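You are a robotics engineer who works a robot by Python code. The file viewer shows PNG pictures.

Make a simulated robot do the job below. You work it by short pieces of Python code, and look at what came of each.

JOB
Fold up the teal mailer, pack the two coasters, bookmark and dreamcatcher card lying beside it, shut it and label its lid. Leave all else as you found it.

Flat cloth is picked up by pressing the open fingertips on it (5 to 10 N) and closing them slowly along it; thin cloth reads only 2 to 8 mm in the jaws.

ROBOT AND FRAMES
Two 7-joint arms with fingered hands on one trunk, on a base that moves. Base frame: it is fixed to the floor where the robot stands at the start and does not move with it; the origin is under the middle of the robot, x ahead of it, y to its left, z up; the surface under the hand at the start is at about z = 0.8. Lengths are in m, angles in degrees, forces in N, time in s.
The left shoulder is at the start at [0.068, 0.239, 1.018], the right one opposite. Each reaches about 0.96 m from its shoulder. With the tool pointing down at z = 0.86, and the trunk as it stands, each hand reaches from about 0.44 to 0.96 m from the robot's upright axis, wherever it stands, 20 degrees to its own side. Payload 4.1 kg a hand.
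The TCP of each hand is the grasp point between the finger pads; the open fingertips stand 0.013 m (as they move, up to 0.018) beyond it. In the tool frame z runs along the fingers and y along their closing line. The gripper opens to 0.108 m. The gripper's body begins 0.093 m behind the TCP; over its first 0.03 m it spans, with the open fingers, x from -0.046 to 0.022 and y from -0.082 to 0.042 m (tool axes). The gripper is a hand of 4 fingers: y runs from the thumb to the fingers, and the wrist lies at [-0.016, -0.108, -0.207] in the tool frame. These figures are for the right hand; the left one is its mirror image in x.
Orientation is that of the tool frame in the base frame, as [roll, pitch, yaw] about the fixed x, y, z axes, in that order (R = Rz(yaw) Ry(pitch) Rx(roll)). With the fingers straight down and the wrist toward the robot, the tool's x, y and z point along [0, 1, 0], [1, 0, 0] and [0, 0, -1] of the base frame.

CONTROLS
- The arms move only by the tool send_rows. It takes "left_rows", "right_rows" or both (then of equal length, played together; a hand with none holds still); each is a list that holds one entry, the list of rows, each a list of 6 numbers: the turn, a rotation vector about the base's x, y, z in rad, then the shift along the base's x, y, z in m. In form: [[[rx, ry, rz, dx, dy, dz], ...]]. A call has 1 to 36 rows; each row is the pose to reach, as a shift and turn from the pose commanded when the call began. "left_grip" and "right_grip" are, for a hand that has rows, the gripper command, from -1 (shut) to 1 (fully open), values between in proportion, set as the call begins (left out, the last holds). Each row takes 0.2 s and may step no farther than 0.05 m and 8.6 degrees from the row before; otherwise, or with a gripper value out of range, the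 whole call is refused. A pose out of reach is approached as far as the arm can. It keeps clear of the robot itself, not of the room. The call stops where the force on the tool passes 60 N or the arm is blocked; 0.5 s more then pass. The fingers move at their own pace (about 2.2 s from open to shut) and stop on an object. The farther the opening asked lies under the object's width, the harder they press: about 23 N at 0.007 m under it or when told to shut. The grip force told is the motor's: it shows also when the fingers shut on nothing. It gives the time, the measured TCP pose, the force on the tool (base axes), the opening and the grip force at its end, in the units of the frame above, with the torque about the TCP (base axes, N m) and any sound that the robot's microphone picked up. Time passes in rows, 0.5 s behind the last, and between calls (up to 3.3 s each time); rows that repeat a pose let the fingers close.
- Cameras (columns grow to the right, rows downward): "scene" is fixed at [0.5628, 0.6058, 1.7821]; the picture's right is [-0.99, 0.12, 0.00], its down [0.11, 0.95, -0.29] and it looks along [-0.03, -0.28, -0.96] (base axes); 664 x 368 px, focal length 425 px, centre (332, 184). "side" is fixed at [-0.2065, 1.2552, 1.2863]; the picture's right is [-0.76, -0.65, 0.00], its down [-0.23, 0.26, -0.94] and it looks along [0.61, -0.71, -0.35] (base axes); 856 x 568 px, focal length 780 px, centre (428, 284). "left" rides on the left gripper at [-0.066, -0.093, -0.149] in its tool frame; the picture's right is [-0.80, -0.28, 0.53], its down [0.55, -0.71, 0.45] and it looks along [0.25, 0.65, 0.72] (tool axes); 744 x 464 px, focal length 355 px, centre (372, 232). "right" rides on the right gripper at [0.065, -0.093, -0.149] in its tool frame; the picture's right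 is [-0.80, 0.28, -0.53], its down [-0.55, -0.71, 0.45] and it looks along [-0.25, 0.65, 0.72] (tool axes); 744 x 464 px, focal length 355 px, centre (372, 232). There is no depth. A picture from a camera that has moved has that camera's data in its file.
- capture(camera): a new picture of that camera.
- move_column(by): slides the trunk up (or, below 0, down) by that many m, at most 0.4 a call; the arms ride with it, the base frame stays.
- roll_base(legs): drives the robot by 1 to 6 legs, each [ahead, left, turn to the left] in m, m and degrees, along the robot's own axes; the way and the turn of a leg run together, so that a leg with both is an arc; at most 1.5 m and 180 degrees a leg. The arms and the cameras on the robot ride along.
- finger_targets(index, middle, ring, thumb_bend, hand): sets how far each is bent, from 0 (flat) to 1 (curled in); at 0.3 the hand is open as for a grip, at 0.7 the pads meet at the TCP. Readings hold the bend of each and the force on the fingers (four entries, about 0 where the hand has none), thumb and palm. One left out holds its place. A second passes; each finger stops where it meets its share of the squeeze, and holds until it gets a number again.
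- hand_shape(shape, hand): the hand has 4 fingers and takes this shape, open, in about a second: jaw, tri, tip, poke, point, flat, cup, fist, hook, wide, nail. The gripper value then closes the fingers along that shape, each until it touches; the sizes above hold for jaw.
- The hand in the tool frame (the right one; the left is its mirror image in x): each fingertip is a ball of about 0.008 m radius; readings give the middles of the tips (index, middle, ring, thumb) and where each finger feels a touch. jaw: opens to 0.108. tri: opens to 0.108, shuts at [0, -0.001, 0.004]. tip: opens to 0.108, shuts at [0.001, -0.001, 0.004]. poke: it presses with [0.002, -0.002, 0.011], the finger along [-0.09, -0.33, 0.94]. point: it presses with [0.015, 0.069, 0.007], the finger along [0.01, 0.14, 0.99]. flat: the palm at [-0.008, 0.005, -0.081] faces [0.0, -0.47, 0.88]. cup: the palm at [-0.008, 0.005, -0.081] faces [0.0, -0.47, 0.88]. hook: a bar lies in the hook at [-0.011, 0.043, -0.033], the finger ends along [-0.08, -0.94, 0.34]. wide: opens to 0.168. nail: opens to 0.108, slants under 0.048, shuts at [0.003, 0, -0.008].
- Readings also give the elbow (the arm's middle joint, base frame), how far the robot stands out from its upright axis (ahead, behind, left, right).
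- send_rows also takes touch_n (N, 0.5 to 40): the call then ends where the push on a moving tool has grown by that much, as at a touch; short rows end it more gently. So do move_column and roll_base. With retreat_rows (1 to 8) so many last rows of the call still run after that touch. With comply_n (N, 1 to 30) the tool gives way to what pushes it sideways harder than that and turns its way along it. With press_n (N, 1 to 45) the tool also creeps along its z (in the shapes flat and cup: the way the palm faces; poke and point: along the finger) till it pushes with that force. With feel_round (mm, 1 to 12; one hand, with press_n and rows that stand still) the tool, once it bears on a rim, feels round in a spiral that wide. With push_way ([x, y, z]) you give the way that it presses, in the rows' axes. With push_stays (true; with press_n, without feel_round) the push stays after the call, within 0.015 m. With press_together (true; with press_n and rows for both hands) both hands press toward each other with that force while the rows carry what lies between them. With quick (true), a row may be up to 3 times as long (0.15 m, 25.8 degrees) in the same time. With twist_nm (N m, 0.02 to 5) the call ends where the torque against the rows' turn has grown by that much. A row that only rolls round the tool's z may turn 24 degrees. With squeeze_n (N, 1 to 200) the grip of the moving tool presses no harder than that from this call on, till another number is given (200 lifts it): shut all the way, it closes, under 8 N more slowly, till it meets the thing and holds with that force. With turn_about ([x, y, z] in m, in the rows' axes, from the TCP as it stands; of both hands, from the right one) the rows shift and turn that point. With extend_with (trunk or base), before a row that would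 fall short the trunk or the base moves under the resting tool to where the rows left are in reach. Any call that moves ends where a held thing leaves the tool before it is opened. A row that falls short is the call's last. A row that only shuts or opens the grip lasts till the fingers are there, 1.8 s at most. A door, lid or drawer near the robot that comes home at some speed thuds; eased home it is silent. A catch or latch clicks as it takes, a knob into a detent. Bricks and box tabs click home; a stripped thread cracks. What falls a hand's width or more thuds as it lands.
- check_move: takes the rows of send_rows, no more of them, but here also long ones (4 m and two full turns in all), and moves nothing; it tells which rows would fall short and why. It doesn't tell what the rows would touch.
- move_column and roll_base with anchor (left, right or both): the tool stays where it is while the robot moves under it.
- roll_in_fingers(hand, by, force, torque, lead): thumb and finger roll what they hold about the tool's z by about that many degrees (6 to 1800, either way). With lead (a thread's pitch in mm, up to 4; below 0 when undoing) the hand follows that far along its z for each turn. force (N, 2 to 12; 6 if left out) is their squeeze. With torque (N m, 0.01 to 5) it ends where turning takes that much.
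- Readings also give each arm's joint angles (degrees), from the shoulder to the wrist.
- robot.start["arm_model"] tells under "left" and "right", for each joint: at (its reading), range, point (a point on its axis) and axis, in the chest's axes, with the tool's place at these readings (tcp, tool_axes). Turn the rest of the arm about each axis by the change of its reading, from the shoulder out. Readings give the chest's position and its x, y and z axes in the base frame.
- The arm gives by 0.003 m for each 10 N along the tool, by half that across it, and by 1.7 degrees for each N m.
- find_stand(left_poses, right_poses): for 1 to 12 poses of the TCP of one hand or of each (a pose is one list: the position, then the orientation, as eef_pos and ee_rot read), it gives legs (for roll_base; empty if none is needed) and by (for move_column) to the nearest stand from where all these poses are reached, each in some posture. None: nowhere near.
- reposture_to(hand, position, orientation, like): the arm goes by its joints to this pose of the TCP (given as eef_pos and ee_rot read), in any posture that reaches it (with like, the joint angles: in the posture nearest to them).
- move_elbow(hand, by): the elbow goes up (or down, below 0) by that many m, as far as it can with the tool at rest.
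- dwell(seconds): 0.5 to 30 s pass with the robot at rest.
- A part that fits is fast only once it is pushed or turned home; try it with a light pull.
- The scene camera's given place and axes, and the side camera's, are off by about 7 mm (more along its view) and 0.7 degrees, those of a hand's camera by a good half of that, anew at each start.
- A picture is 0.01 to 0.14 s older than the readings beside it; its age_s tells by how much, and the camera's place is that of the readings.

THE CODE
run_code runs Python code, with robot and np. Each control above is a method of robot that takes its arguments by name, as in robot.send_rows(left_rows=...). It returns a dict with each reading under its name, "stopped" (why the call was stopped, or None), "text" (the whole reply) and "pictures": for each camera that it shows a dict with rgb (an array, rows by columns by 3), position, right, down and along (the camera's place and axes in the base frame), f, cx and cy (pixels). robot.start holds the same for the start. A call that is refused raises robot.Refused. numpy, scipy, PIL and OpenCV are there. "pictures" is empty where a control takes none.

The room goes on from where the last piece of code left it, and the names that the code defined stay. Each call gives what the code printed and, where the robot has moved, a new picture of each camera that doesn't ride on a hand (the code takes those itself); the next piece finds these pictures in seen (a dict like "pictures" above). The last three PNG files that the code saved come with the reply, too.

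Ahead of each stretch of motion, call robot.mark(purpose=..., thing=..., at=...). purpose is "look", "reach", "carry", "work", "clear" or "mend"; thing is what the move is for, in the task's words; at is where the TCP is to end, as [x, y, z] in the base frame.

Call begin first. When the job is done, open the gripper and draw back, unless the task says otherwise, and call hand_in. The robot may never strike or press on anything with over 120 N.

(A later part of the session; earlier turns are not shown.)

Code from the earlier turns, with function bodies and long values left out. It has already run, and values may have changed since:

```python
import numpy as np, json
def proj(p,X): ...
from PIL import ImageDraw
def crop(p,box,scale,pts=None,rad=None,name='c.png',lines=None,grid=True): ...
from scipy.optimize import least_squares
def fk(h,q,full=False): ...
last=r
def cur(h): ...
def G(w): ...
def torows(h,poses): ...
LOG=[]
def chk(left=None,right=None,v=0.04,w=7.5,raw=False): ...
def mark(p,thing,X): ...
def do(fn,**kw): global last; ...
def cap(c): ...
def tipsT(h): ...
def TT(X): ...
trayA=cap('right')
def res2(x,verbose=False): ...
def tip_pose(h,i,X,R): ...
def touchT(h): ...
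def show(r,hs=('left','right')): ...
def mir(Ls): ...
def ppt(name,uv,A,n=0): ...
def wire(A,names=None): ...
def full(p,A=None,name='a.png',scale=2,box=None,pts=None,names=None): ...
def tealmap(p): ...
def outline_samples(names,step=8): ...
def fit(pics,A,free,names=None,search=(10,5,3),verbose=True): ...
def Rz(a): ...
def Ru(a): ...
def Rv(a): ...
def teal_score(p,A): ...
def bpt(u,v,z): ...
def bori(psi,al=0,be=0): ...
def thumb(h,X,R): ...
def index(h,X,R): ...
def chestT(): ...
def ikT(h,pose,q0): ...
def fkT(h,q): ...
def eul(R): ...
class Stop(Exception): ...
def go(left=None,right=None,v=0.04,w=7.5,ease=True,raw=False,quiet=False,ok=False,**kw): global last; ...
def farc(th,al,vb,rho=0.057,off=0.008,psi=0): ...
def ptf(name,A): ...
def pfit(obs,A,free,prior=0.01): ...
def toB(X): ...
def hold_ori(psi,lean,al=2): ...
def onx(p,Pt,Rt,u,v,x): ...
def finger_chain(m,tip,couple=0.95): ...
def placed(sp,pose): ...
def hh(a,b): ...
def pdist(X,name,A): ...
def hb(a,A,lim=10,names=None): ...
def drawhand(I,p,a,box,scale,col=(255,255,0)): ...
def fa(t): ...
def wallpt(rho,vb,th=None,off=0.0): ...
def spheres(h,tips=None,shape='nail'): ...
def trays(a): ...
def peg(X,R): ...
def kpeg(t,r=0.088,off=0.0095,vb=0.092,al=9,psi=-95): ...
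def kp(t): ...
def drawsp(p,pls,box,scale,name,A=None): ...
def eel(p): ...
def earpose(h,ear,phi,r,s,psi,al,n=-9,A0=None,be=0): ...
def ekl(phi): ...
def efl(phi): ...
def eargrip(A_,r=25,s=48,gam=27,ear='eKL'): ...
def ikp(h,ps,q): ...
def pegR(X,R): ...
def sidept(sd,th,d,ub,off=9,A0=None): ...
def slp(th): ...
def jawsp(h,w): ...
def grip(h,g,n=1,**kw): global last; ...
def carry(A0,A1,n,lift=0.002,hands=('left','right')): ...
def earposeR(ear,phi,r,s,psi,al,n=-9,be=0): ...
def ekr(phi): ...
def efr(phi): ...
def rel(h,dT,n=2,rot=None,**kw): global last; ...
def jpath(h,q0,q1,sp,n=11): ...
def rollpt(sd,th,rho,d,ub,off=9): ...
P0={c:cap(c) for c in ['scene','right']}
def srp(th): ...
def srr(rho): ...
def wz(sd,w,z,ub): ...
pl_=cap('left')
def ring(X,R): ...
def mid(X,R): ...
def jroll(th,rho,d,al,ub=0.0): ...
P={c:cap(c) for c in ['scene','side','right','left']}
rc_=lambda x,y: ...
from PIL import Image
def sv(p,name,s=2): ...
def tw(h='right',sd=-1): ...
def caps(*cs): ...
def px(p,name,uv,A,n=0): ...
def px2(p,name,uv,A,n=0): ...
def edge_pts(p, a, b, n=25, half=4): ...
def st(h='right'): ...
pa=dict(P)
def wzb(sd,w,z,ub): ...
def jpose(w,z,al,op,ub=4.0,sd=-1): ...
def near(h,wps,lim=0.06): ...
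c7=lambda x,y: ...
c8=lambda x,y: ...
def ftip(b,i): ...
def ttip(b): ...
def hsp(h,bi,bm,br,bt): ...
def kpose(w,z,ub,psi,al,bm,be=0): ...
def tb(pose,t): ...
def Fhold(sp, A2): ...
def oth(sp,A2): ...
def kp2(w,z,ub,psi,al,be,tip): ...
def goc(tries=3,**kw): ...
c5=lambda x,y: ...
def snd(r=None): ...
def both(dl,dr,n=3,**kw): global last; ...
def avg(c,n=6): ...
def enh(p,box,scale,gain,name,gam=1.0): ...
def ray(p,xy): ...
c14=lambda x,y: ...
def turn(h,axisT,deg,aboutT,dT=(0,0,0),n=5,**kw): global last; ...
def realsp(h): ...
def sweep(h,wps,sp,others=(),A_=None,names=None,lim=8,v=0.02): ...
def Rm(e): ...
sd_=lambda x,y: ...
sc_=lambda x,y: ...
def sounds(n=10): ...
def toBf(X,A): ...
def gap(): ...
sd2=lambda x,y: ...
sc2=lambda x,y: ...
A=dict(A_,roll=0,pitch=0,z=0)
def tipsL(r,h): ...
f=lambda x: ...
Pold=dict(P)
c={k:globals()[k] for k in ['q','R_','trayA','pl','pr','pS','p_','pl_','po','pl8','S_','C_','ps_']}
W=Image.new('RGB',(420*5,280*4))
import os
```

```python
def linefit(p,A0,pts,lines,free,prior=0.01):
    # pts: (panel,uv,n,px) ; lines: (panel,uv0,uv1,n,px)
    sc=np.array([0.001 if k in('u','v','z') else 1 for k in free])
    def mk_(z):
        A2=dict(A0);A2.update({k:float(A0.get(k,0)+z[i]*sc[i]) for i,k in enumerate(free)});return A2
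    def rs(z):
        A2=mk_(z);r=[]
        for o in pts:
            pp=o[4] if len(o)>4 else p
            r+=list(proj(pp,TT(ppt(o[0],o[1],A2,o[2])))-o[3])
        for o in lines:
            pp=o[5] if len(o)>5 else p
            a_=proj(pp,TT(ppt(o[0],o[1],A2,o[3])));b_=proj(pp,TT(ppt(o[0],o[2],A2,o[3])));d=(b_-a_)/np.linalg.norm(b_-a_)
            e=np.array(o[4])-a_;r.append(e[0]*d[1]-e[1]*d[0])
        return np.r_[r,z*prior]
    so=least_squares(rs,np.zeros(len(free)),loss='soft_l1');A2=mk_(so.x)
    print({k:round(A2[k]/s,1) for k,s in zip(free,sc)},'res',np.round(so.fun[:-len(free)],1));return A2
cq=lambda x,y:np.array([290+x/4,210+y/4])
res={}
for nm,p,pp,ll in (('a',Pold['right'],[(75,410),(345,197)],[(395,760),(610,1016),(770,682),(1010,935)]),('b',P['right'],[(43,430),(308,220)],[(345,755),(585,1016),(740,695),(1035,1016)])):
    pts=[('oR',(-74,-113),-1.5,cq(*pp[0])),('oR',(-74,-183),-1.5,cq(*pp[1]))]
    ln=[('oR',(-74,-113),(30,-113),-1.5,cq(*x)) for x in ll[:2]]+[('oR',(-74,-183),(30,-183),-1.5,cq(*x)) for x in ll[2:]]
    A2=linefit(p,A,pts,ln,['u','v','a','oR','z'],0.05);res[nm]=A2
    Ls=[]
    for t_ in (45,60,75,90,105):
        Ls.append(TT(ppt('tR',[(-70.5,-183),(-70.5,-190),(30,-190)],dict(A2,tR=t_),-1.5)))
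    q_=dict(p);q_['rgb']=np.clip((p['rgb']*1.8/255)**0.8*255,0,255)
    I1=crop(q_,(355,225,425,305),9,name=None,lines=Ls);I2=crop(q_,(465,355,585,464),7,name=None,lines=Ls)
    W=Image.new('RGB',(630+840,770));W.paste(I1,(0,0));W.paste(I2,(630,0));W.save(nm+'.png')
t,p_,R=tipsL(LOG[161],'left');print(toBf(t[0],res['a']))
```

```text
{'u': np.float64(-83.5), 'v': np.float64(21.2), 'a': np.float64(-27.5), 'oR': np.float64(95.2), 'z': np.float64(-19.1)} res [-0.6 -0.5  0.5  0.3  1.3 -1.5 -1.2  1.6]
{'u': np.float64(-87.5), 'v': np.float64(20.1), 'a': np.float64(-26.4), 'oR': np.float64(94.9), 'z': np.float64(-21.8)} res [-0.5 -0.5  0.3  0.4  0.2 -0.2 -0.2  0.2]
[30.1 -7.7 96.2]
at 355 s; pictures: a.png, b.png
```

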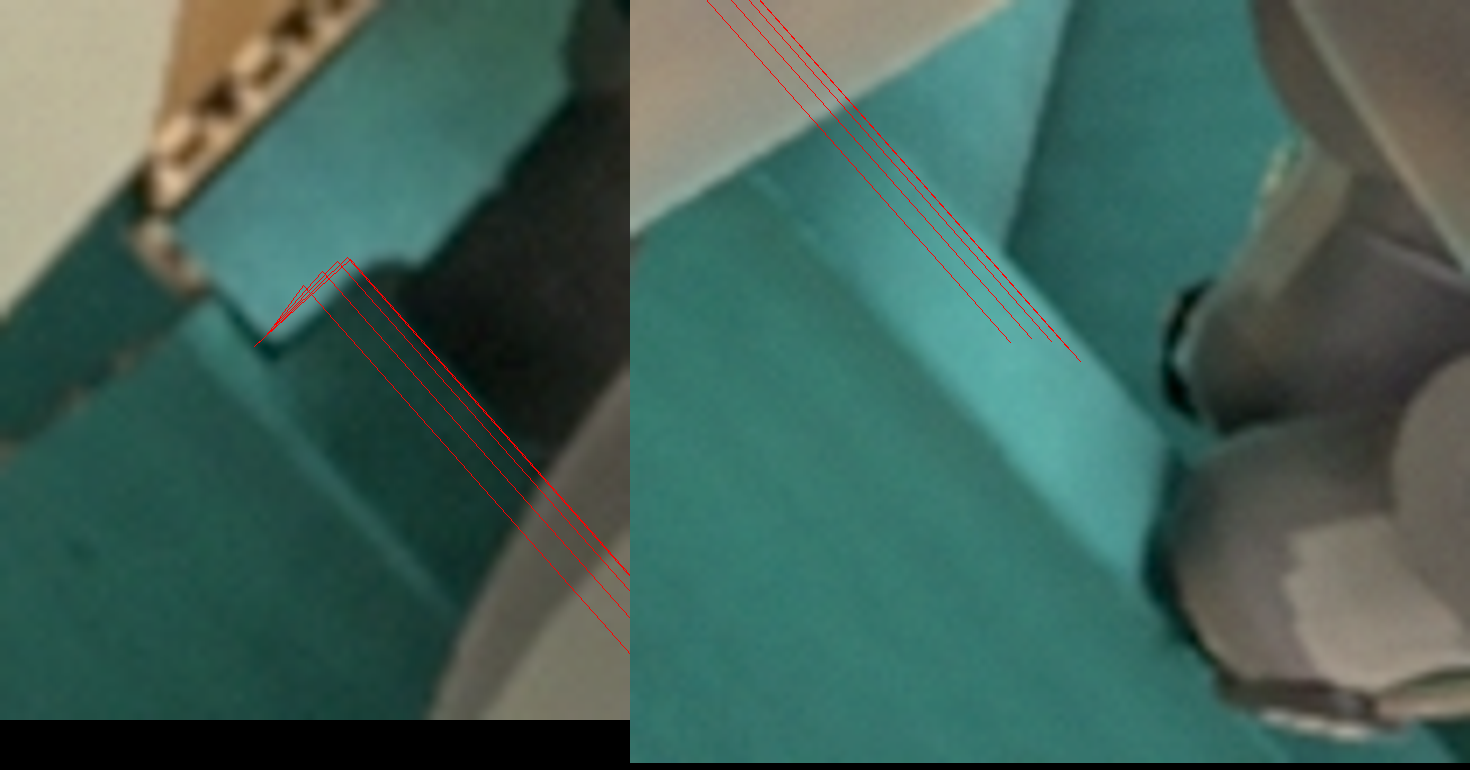

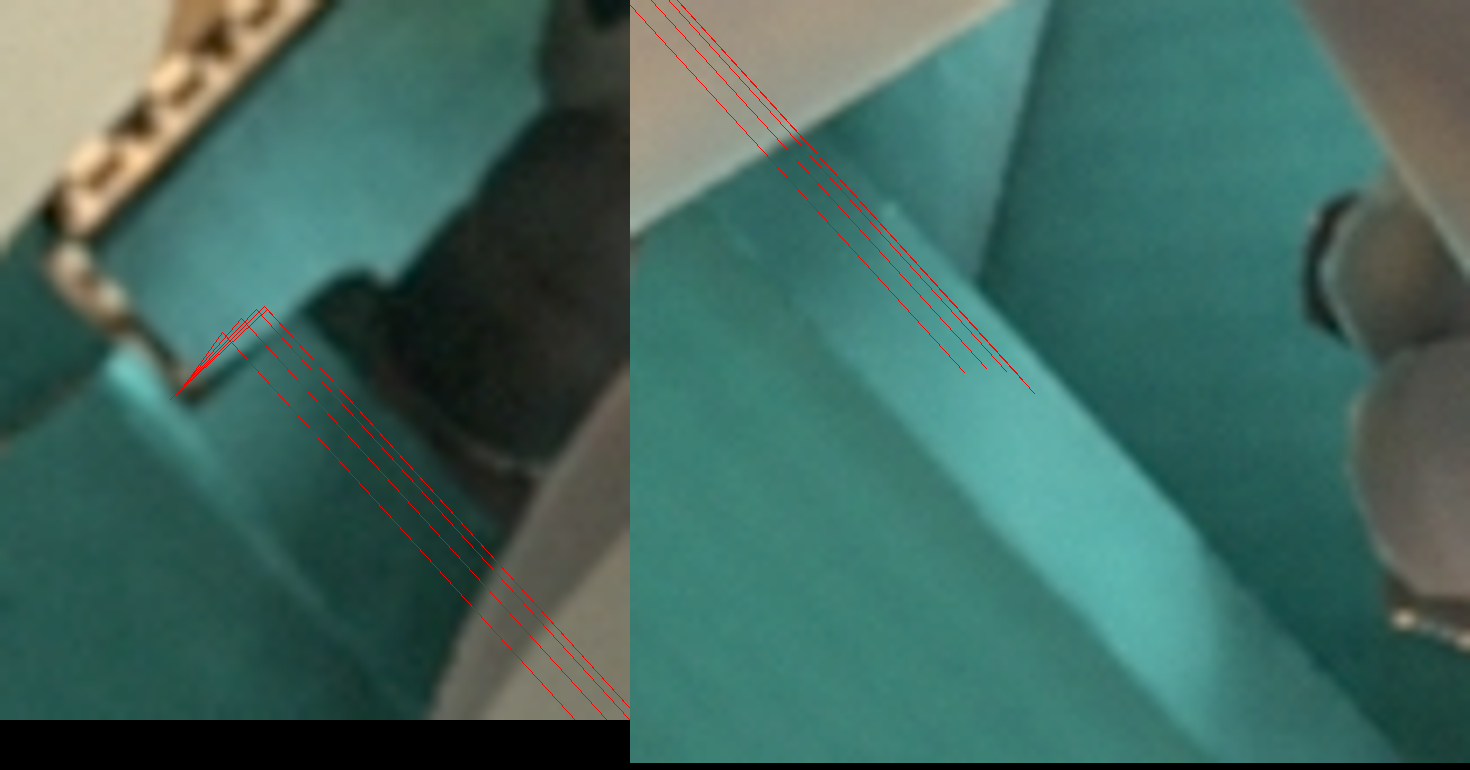

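```python
for i in (154,155,159,160,161): print(i,LOG[i]['right_bend'],LOG[i]['right_finger forces'])
mark('mend','teal mailer right wall',cur('right')[0])
do('finger_targets',hand='right',middle=0.72,ring=0.72,thumb_bend=0.72)
tp=np.array(last['right_fingertips']);print(last['right_bend'],np.round((tp[:3,1]-tp[3,1])*1000,1))
caps('right','scene');p2=avg('side');enh(p2,(485,275,575,365),12,2.5,'a.png');enh(P['right'],(290,210,650,464),4,1.8,'b.png',0.8)
```

```text
154 [0.07, 0.65, 0.71, 0.69] [0.1, 6.4, 5.6, 0.0, 12.3, 0.0]
155 [0.07, 0.68, 0.72, 0.74] [0.1, 9.7, 1.7, 0.0, 10.7, 0.0]
159 [0.07, 0.68, 0.72, 0.74] [0.0, 10.9, 1.9, 0.0, 10.7, 0.0]
160 [0.06, 0.68, 0.68, 0.51] [0.0, 3.0, 0.1, 0.0, 0.0, 0.1]
161 [0.06, 0.68, 0.68, 0.51] [0.1, 0.0, 0.1, 0.1, 0.0, 0.0]
t 357.3 stopped: None
  left T [-106.4  -84.   893.1] rot [159.8, 4.0, 35.9] F [-0.8  0.5  0.4] w 0.0 ff [0.1, 0.0, 0.0, 0.0, 0.0, 0.0] q [59.7, 36.6, -78.7, 100.8, 57.4, -21.5, 14.3]
  right T [-187.8  -55.8  832.2] rot [178.0, 0.0, -171.6] F [ 1.1 -0.6  0.8] w 0.0985 ff [0.0, 6.1, 0.0, 0.0, 6.4, 0.0] q [48.4, 47.0, -70.6, 114.2, 65.9, -45.0, -9.2]
     touch T [None, [-181.5, -56.6, 830.6], None, [-186.2, -63.5, 829.7]]
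[0.06, 0.71, 0.72, 0.68] [110.4  18.3  17.1]
at 360 s; pictures: scene, side, a.png, b.png
```

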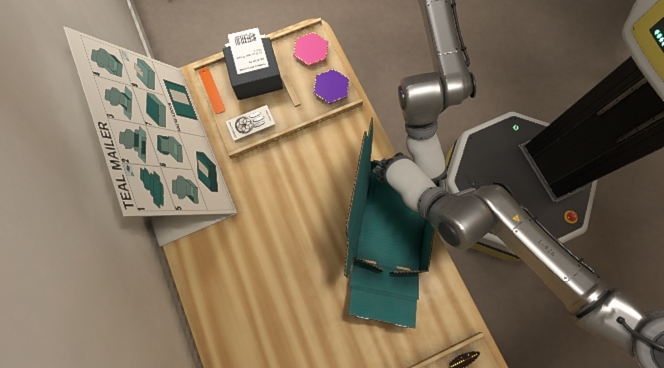

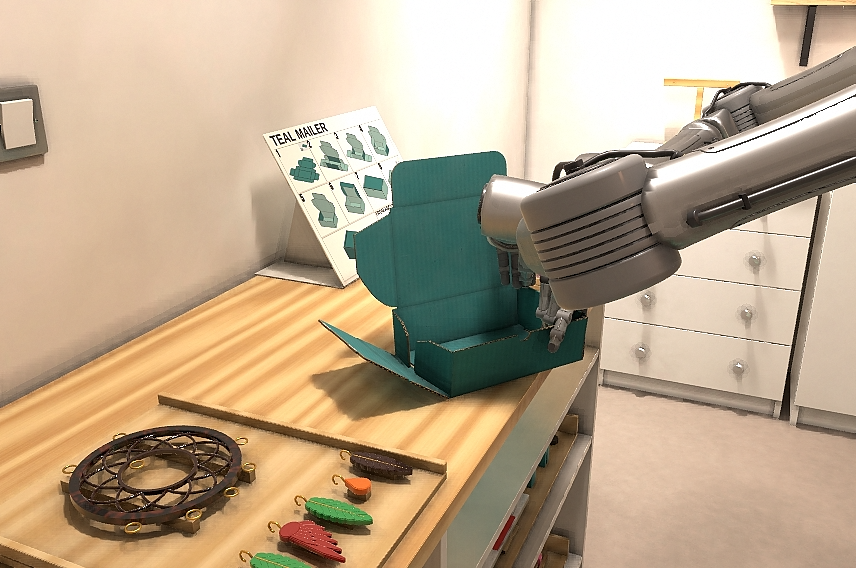

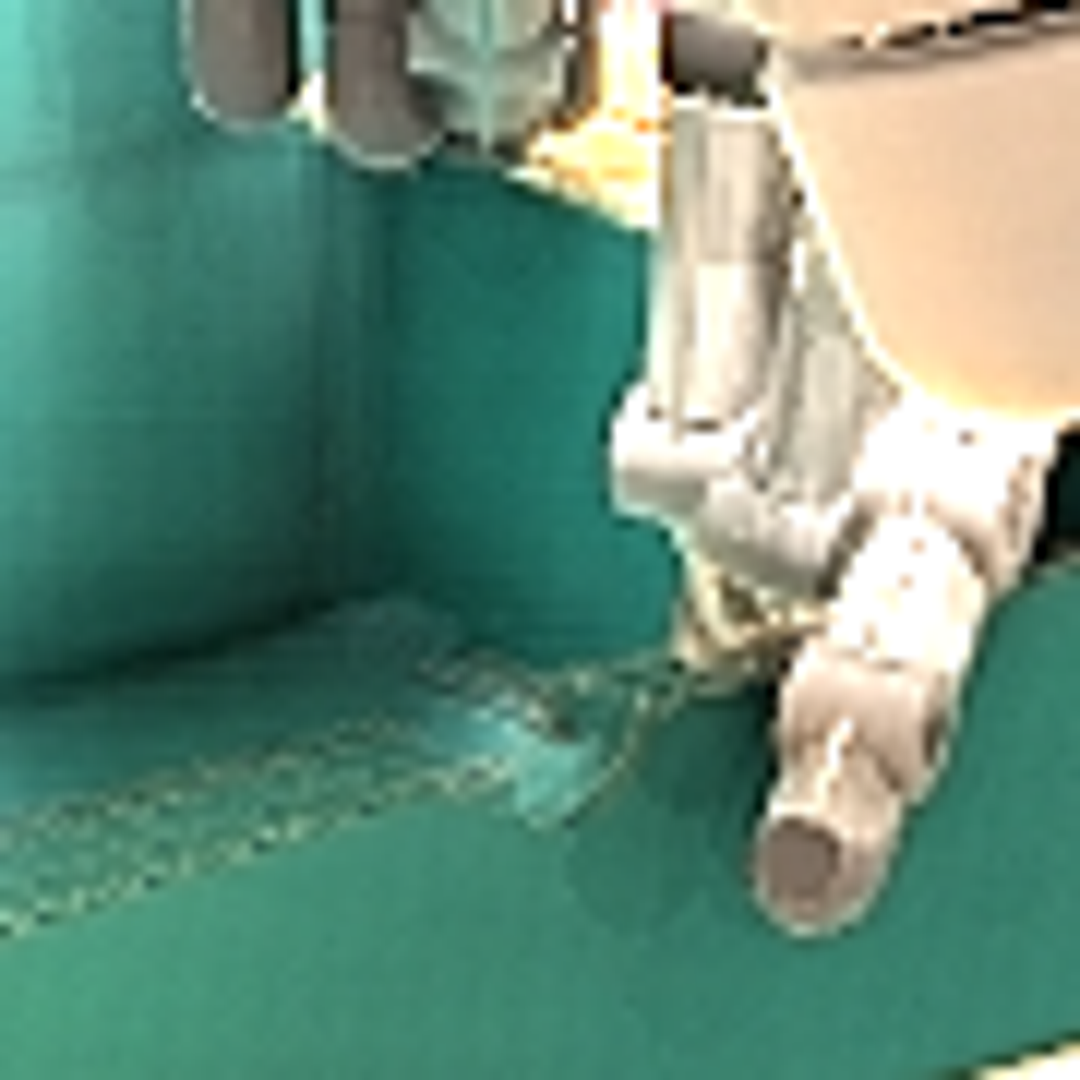

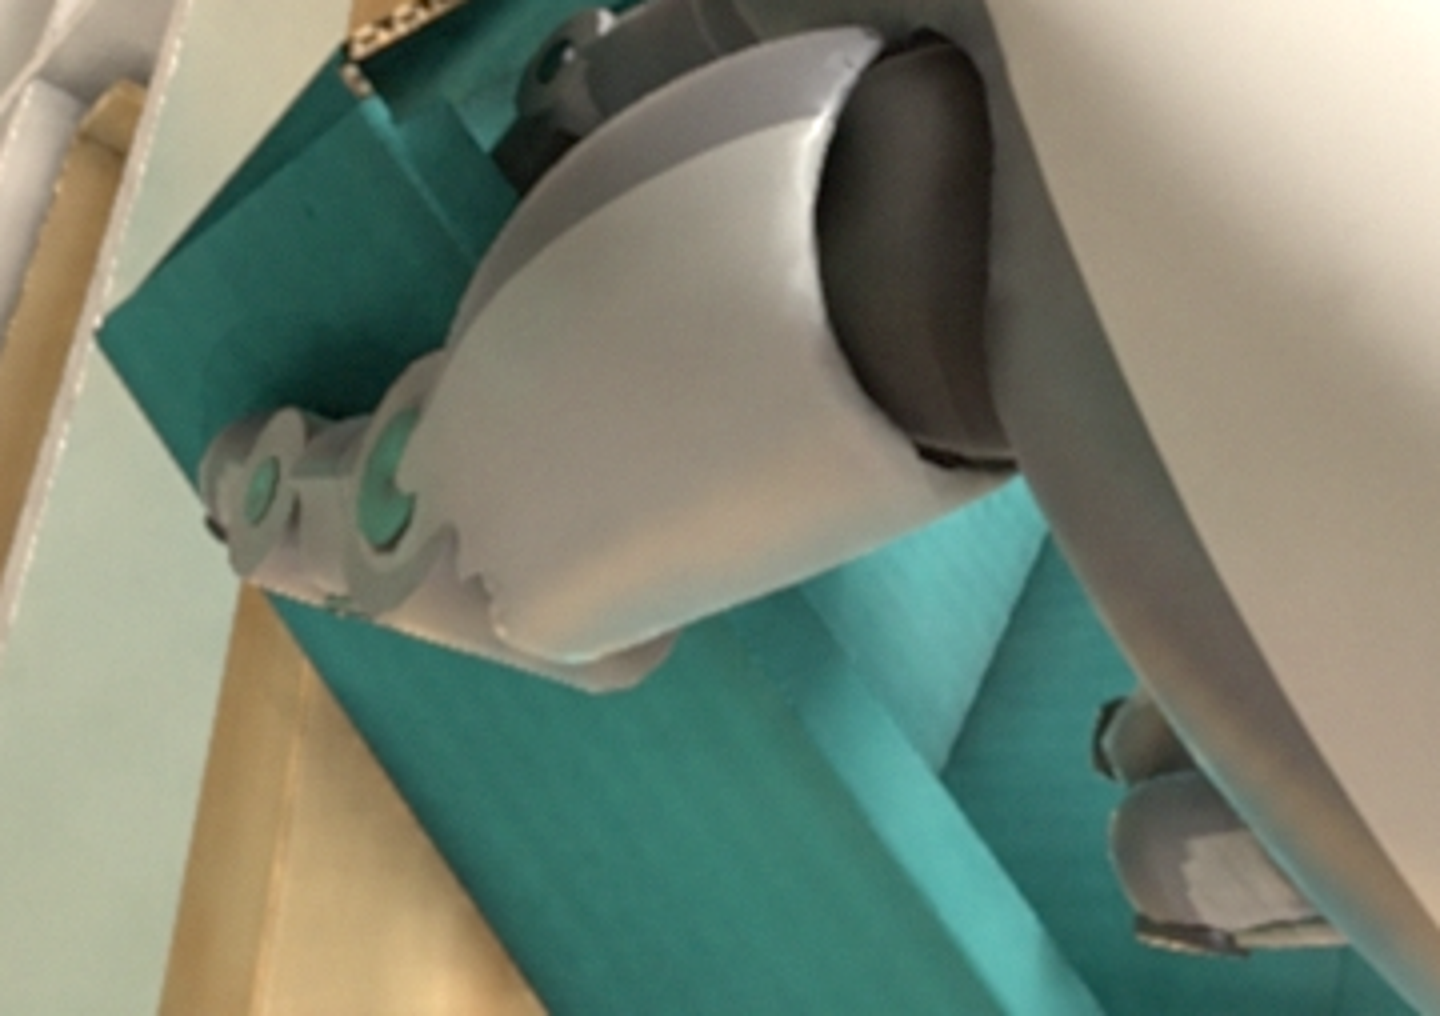

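```python
caps('right','scene','side');p2=avg('side');enh(p2,(485,275,575,365),12,2.5,'a.png')
A1=dict(A,a=-37,u=-0.075,v=0.015)
full(p2,None,'b.png',4,box=(300,140,620,420))
enh(P['right'],(290,180,650,464),4,1.8,'c.png',0.8)
```

```text
at 365 s; pictures: a.png, b.png, c.png
```

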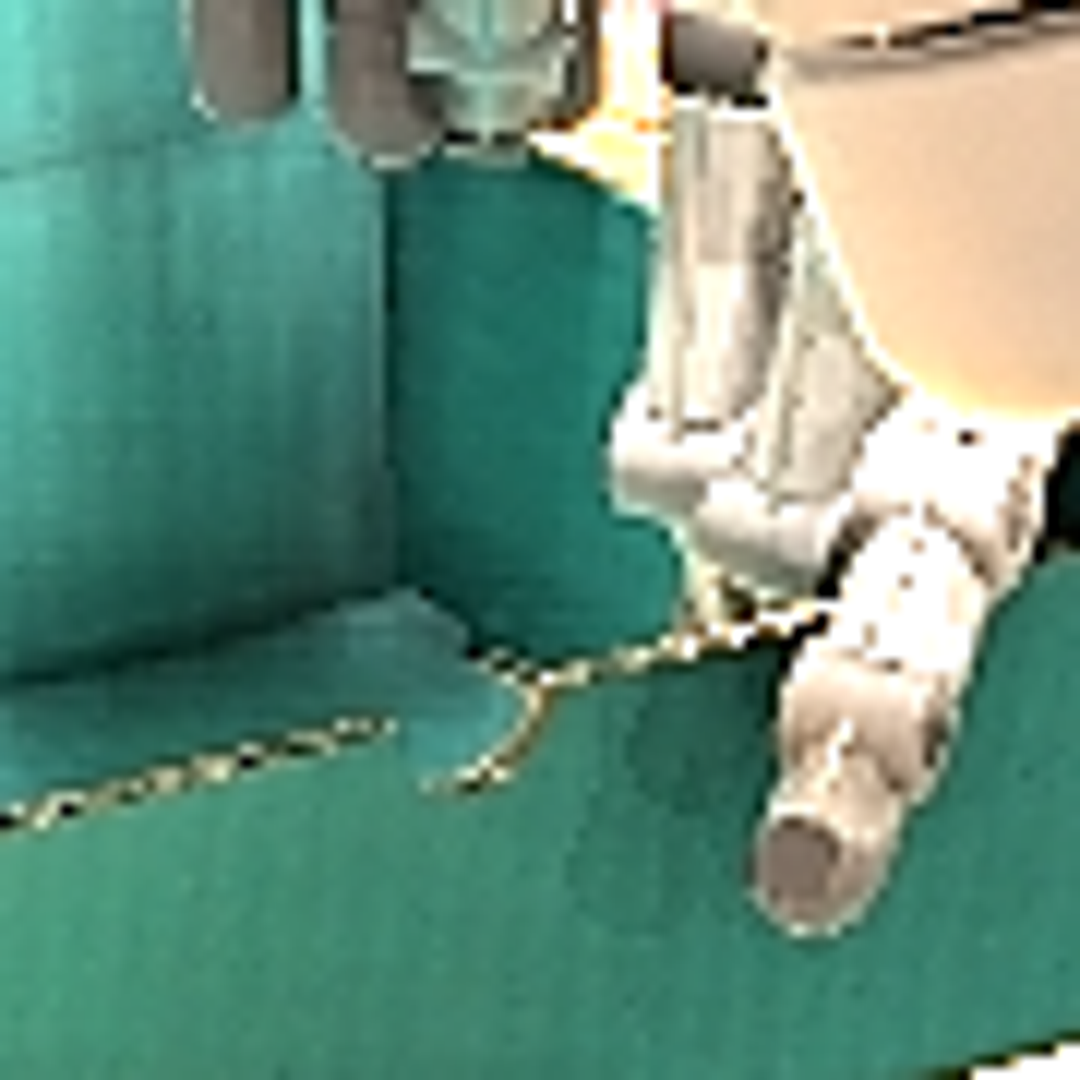

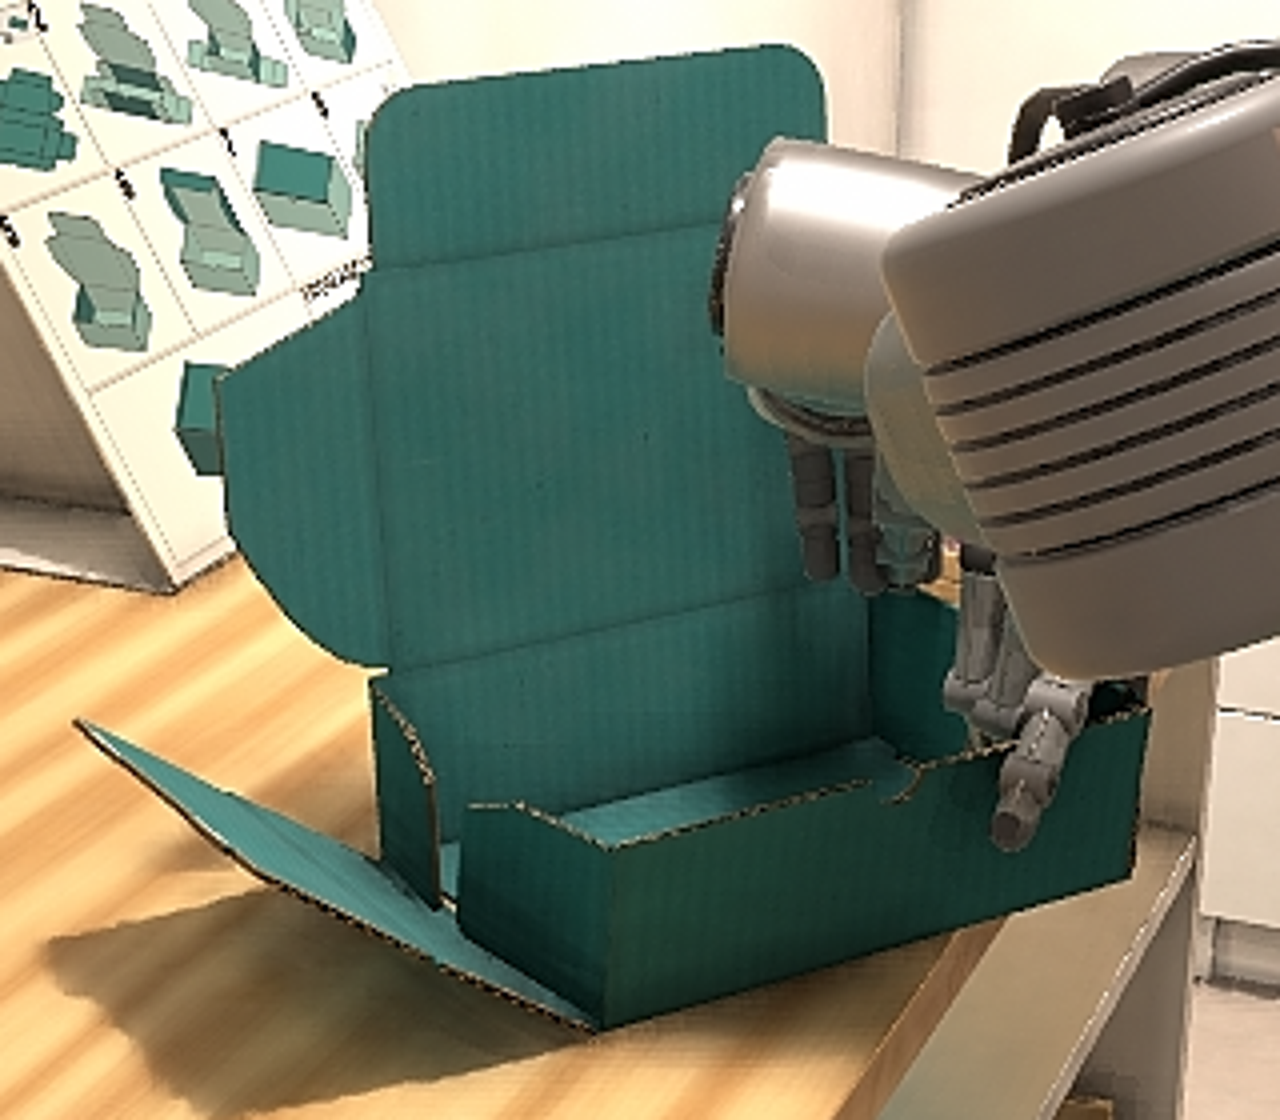

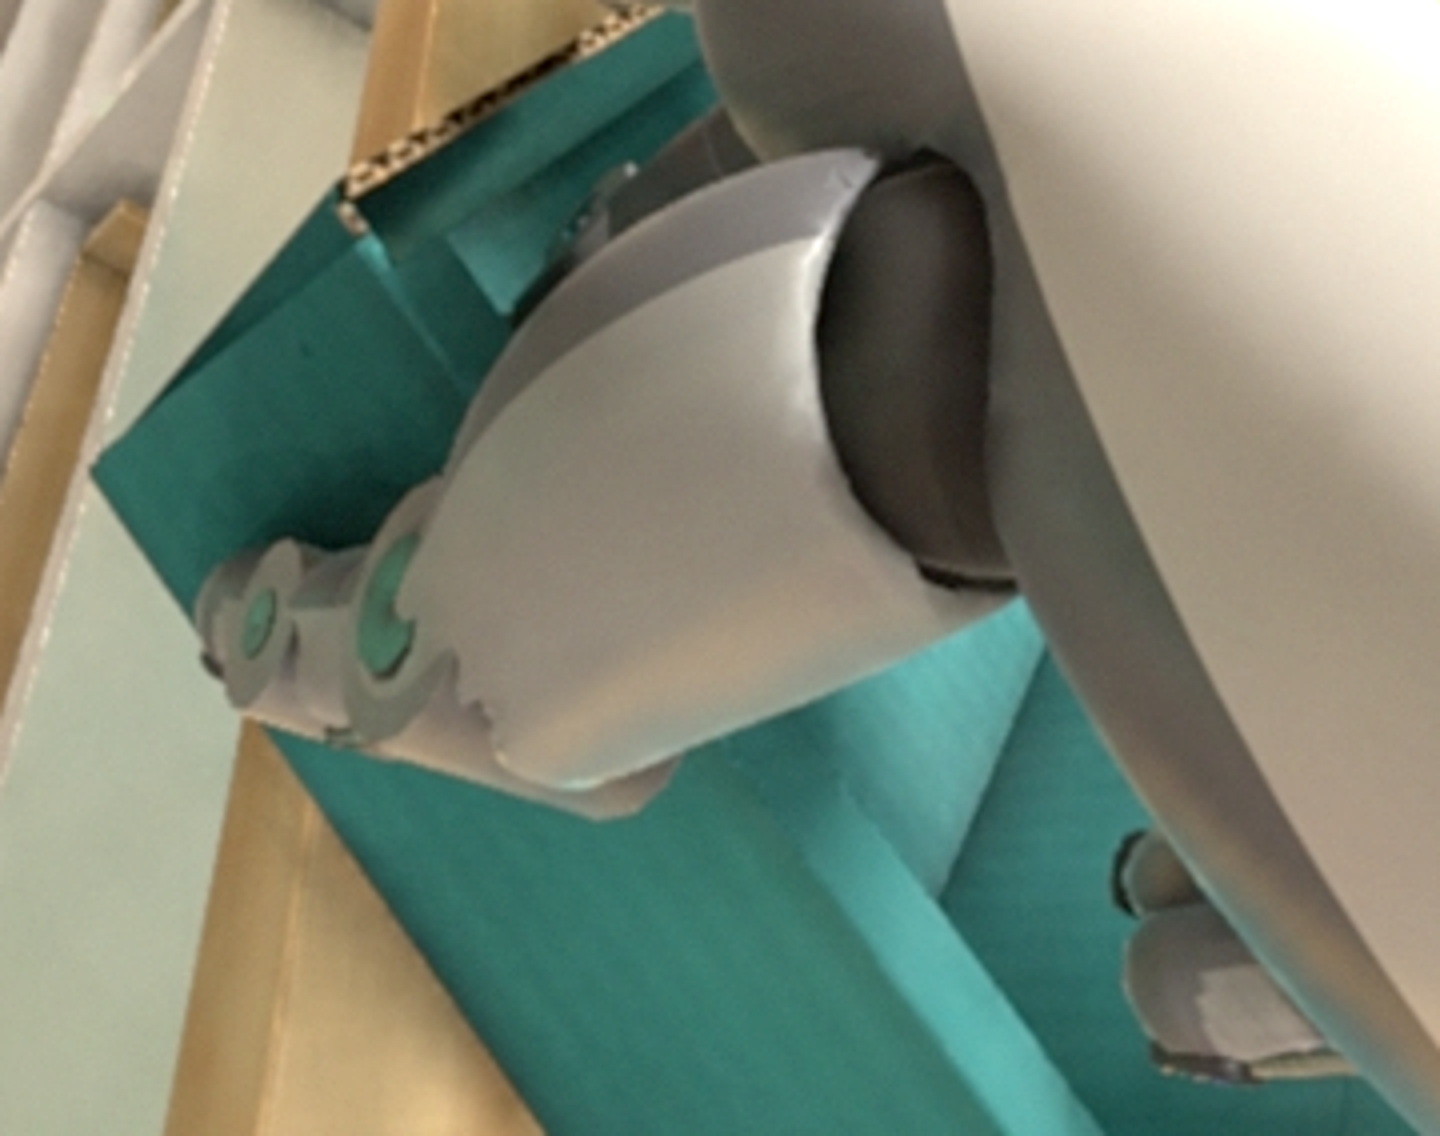

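```python
sq=lambda x,y:np.array([300+x/4,140+y/4]);rq=lambda x,y:np.array([290+x/4,180+y/4])
pr_=P['right']
pts=[('F',(-74,110.5),-1.5,sq(603,1030),p2),('F',(-142.5,110.5),0,sq(612,848),p2),('F',(-142.5,-110.5),0,sq(1148,708),p2),('oR',(-74,-113),-1.5,sq(1132,878),p2),('K',(142.5,110.5),0,sq(372,680),p2),('dL',(259,162),0,sq(218,378),p2),('iL',(67.5,256.5),0,sq(76,720),p2),
 ('oR',(-74,-113),-1.5,rq(92,470),pr_),('F',(-142.5,-110.5),0,rq(348,188),pr_),('oR',(-74,-183),-1.5,rq(352,252),pr_)]
ln=[('oR',(-74,-113),(30,-113),-1.5,rq(265,727),pr_),('oR',(-74,-113),(30,-113),-1.5,rq(552,1136),pr_)]
A1=linefit(None,dict(A,a=-38),pts,ln,['u','v','a','oR','F','K','oL','z','roll','pitch'],0.1)
A2=linefit(None,dict(A,a=-38),pts,ln,['u','v','a','oR','F','K','oL'],0.1)
for AA in (A1,A2):
    print([toBf(x,AA) for x in tipsT('right')],[toBf(x,AA) for x in tipsT('left')])
full(pr_,A2,'a.png',4,box=(290,180,650,464),names=['oR','tR','F','base'])
```

```text
{'u': np.float64(-82.5), 'v': np.float64(3.5), 'a': np.float64(-35.9), 'oR': np.float64(87.7), 'F': np.float64(84.7), 'K': np.float64(85.5), 'oL': np.float64(35.7), 'z': np.float64(0.8), 'roll': np.float64(-0.2), 'pitch': np.float64(-0.5)} res [-0.4  1.1  0.  -0.2  0.9 -0.3  0.6 -0.6 -0.4 -0.3 -0.   0.5 -1.7 -0.6
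 -0.6 -0.1 -0.2  0.3  0.1  0.1 -0.6  0. ]
{'u': np.float64(-82.6), 'v': np.float64(4.4), 'a': np.float64(-35.8), 'oR': np.float64(87.9), 'F': np.float64(84.6), 'K': np.float64(85.6), 'oL': np.float64(35.9)} res [-0.4  1.2 -0.1 -0.3  0.7  0.1  0.5 -0.1 -0.6  0.6 -0.2  1.  -1.7 -0.6
 -0.8 -1.  -0.5  0.6  0.3  0.5 -0.7  0.5]
[array([-104.5,   84. ,   53.7]), array([-45.1,  12.2,  28.3]), array([-28.7,  19.1,  33.1]), array([-44.4,  -8. ,  26.3])] [array([35.2, 13.5, 88.2]), array([37.9, 35.8, 87.6]), array([51.1, 48.3, 91.1]), array([31. , 25.2, 89. ])]
[array([-104.4,   83.7,   53.7]), array([-44.8,  11.7,  29.1]), array([-28.5,  18.6,  34. ]), array([-44.2,  -8.5,  27.2])] [array([34.9, 13.1, 89.8]), array([37.6, 35.5, 89. ]), array([50.7, 48. , 92.6]), array([30.7, 24.9, 90.4])]
at 365 s; pictures: a.png
```

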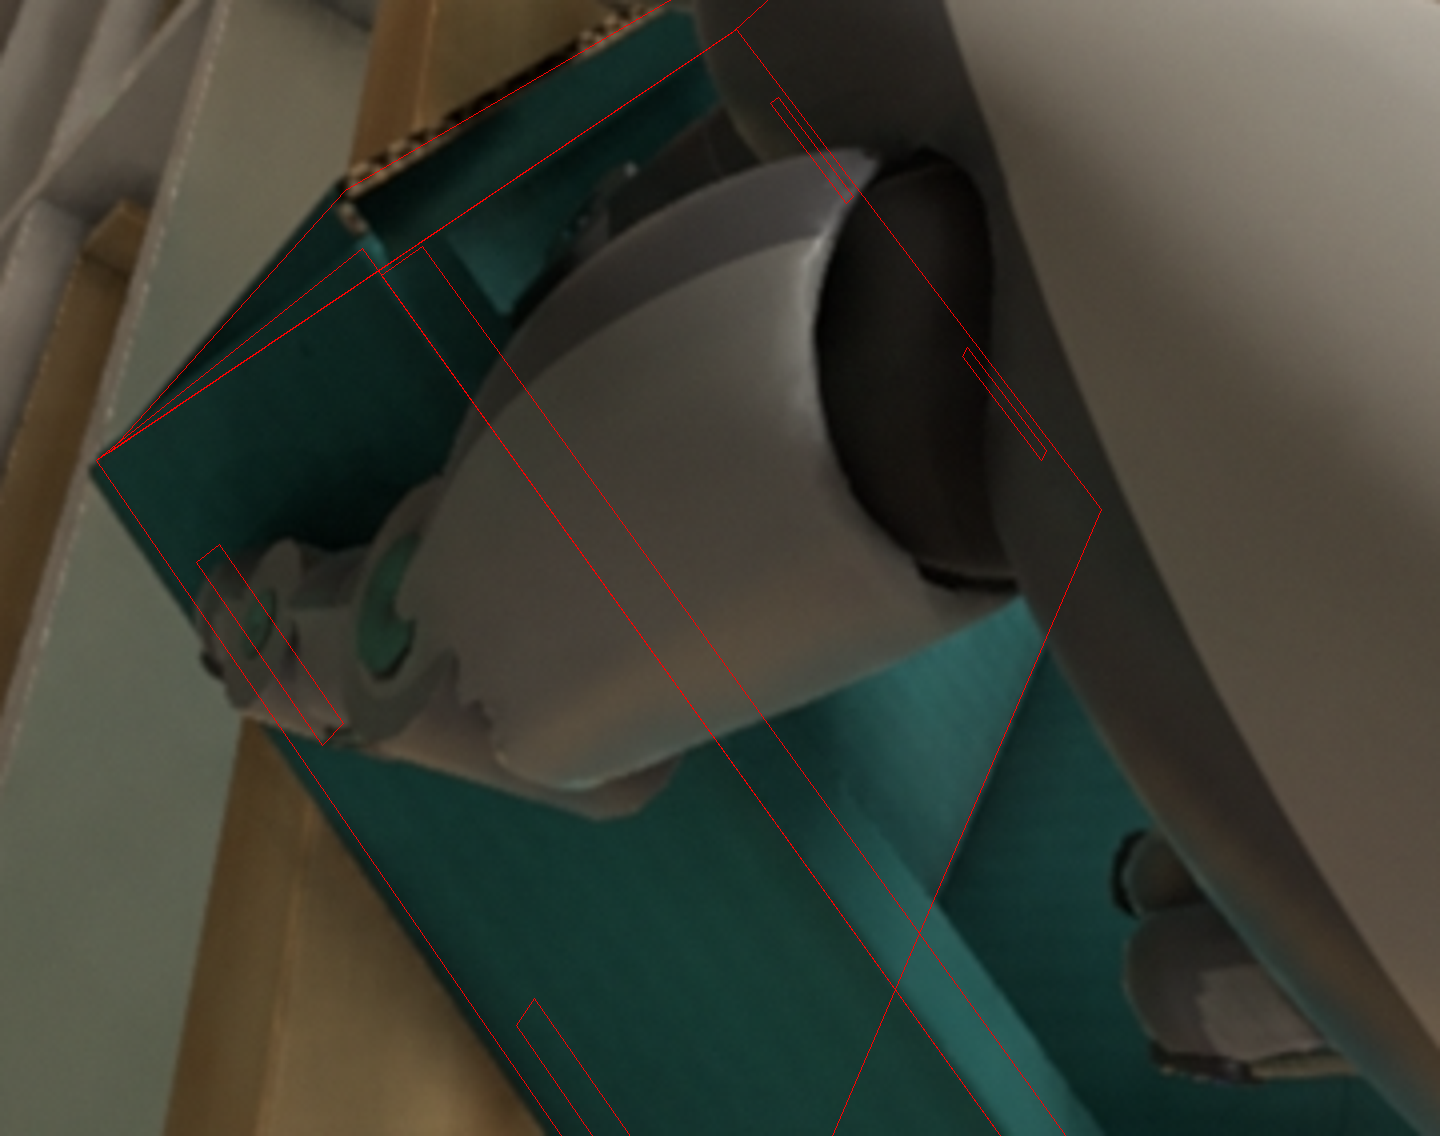

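```python
A=A2;du=Rz(A['a'])@np.array([1.,0,0]);dv=Rz(A['a'])@np.array([0,1.,0])
X,R=cur('left');t=tipsT('left')[0];b=toBf(t,A);print(b)
d=dv*(7.5-b[1])/1000+np.array([0,0,-0.005])
mark('work','teal mailer right wall',X+d-[0,0,0.007])
go(left=[(X+d,R)])
last=robot.send_rows(left_rows=[[[0]*6]*8],press_n=15,push_way=[0,0,-1],push_stays=True);LOG.append(last);show(last)
print([toBf(x,A) for x in tipsT('left')]);print(last['text'][:300])
caps('right');p3=avg('side');enh(p3,(485,275,575,365),12,2.5,'a.png');enh(P['right'],(290,180,650,464),4,1.8,'c.png',0.8)
```

```text
[34.9 13.1 89.8]
t 366.8 stopped: None
  left T [-108.3  -88.5  887.6] rot [159.8, 4.0, 35.9] F [ 0.6 -0.1 -0.4] w 0.0 ff [0.0, 0.0, 0.0, 0.1, 0.0, 0.0] q [58.9, 35.8, -78.3, 100.5, 56.0, -21.9, 14.8]
  right T [-187.7  -55.4  831.6] rot [178.0, 0.0, -171.5] F [-0.4 -0.7 -0.7] w 0.0985 ff [0.1, 5.8, 0.0, 0.0, 5.6, 0.0] q [48.4, 47.1, -70.6, 114.3, 65.9, -45.0, -9.3]
     touch T [None, [-177.3, -59.2, 831.0], None, [-185.1, -63.4, 827.5]]
t 369.1 stopped: None
  left T [-108.1  -87.9  882.2] rot [159.1, 4.1, 35.9] F [ 0.6  1.5 15. ] w 0.0 ff [23.6, 0.0, 0.0, 0.0, 0.0, 0.0] q [58.6, 35.5, -78.8, 99.4, 56.9, -20.3, 13.7]
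     touch T [[-114.2, -103.5, 876.3], None, None, None]
  right T [-188.   -54.9  831.5] rot [178.0, 0.0, -171.5] F [-0.9  1.   0.4] w 0.0987 ff [0.0, 6.0, 0.1, 0.0, 6.5, 0.1] q [48.4, 47.0, -70.6, 114.0, 66.1, -44.9, -9.5]
     touch T [None, [-178.2, -58.0, 829.5], None, [-185.5, -62.7, 827.1]]
  >> left_still pressing with: 15
[array([35.5,  8.3, 79.2]), array([38.6, 31.7, 77.9]), array([51.6, 43.8, 81.7]), array([33.6, 19.4, 81.2])]
time: 369.1
left_eef_pos: [0.3862, 0.3361, 0.8822]
left_ee_rot: [159.1, 4.1, 35.9]
left_contact_force: [0.1, 1.6, 15.0]
left_mean force: [0.51, 1.41, 12.58]
left_still pressing with: 15
left_wrist_torque: [-0.29, 0.07, -0.06]
left_gripper_width: 0.0
left_gripper_force: 22.9
left_shape: jaw
left_bend
at 372 s; pictures: scene, side, a.png, c.png
```

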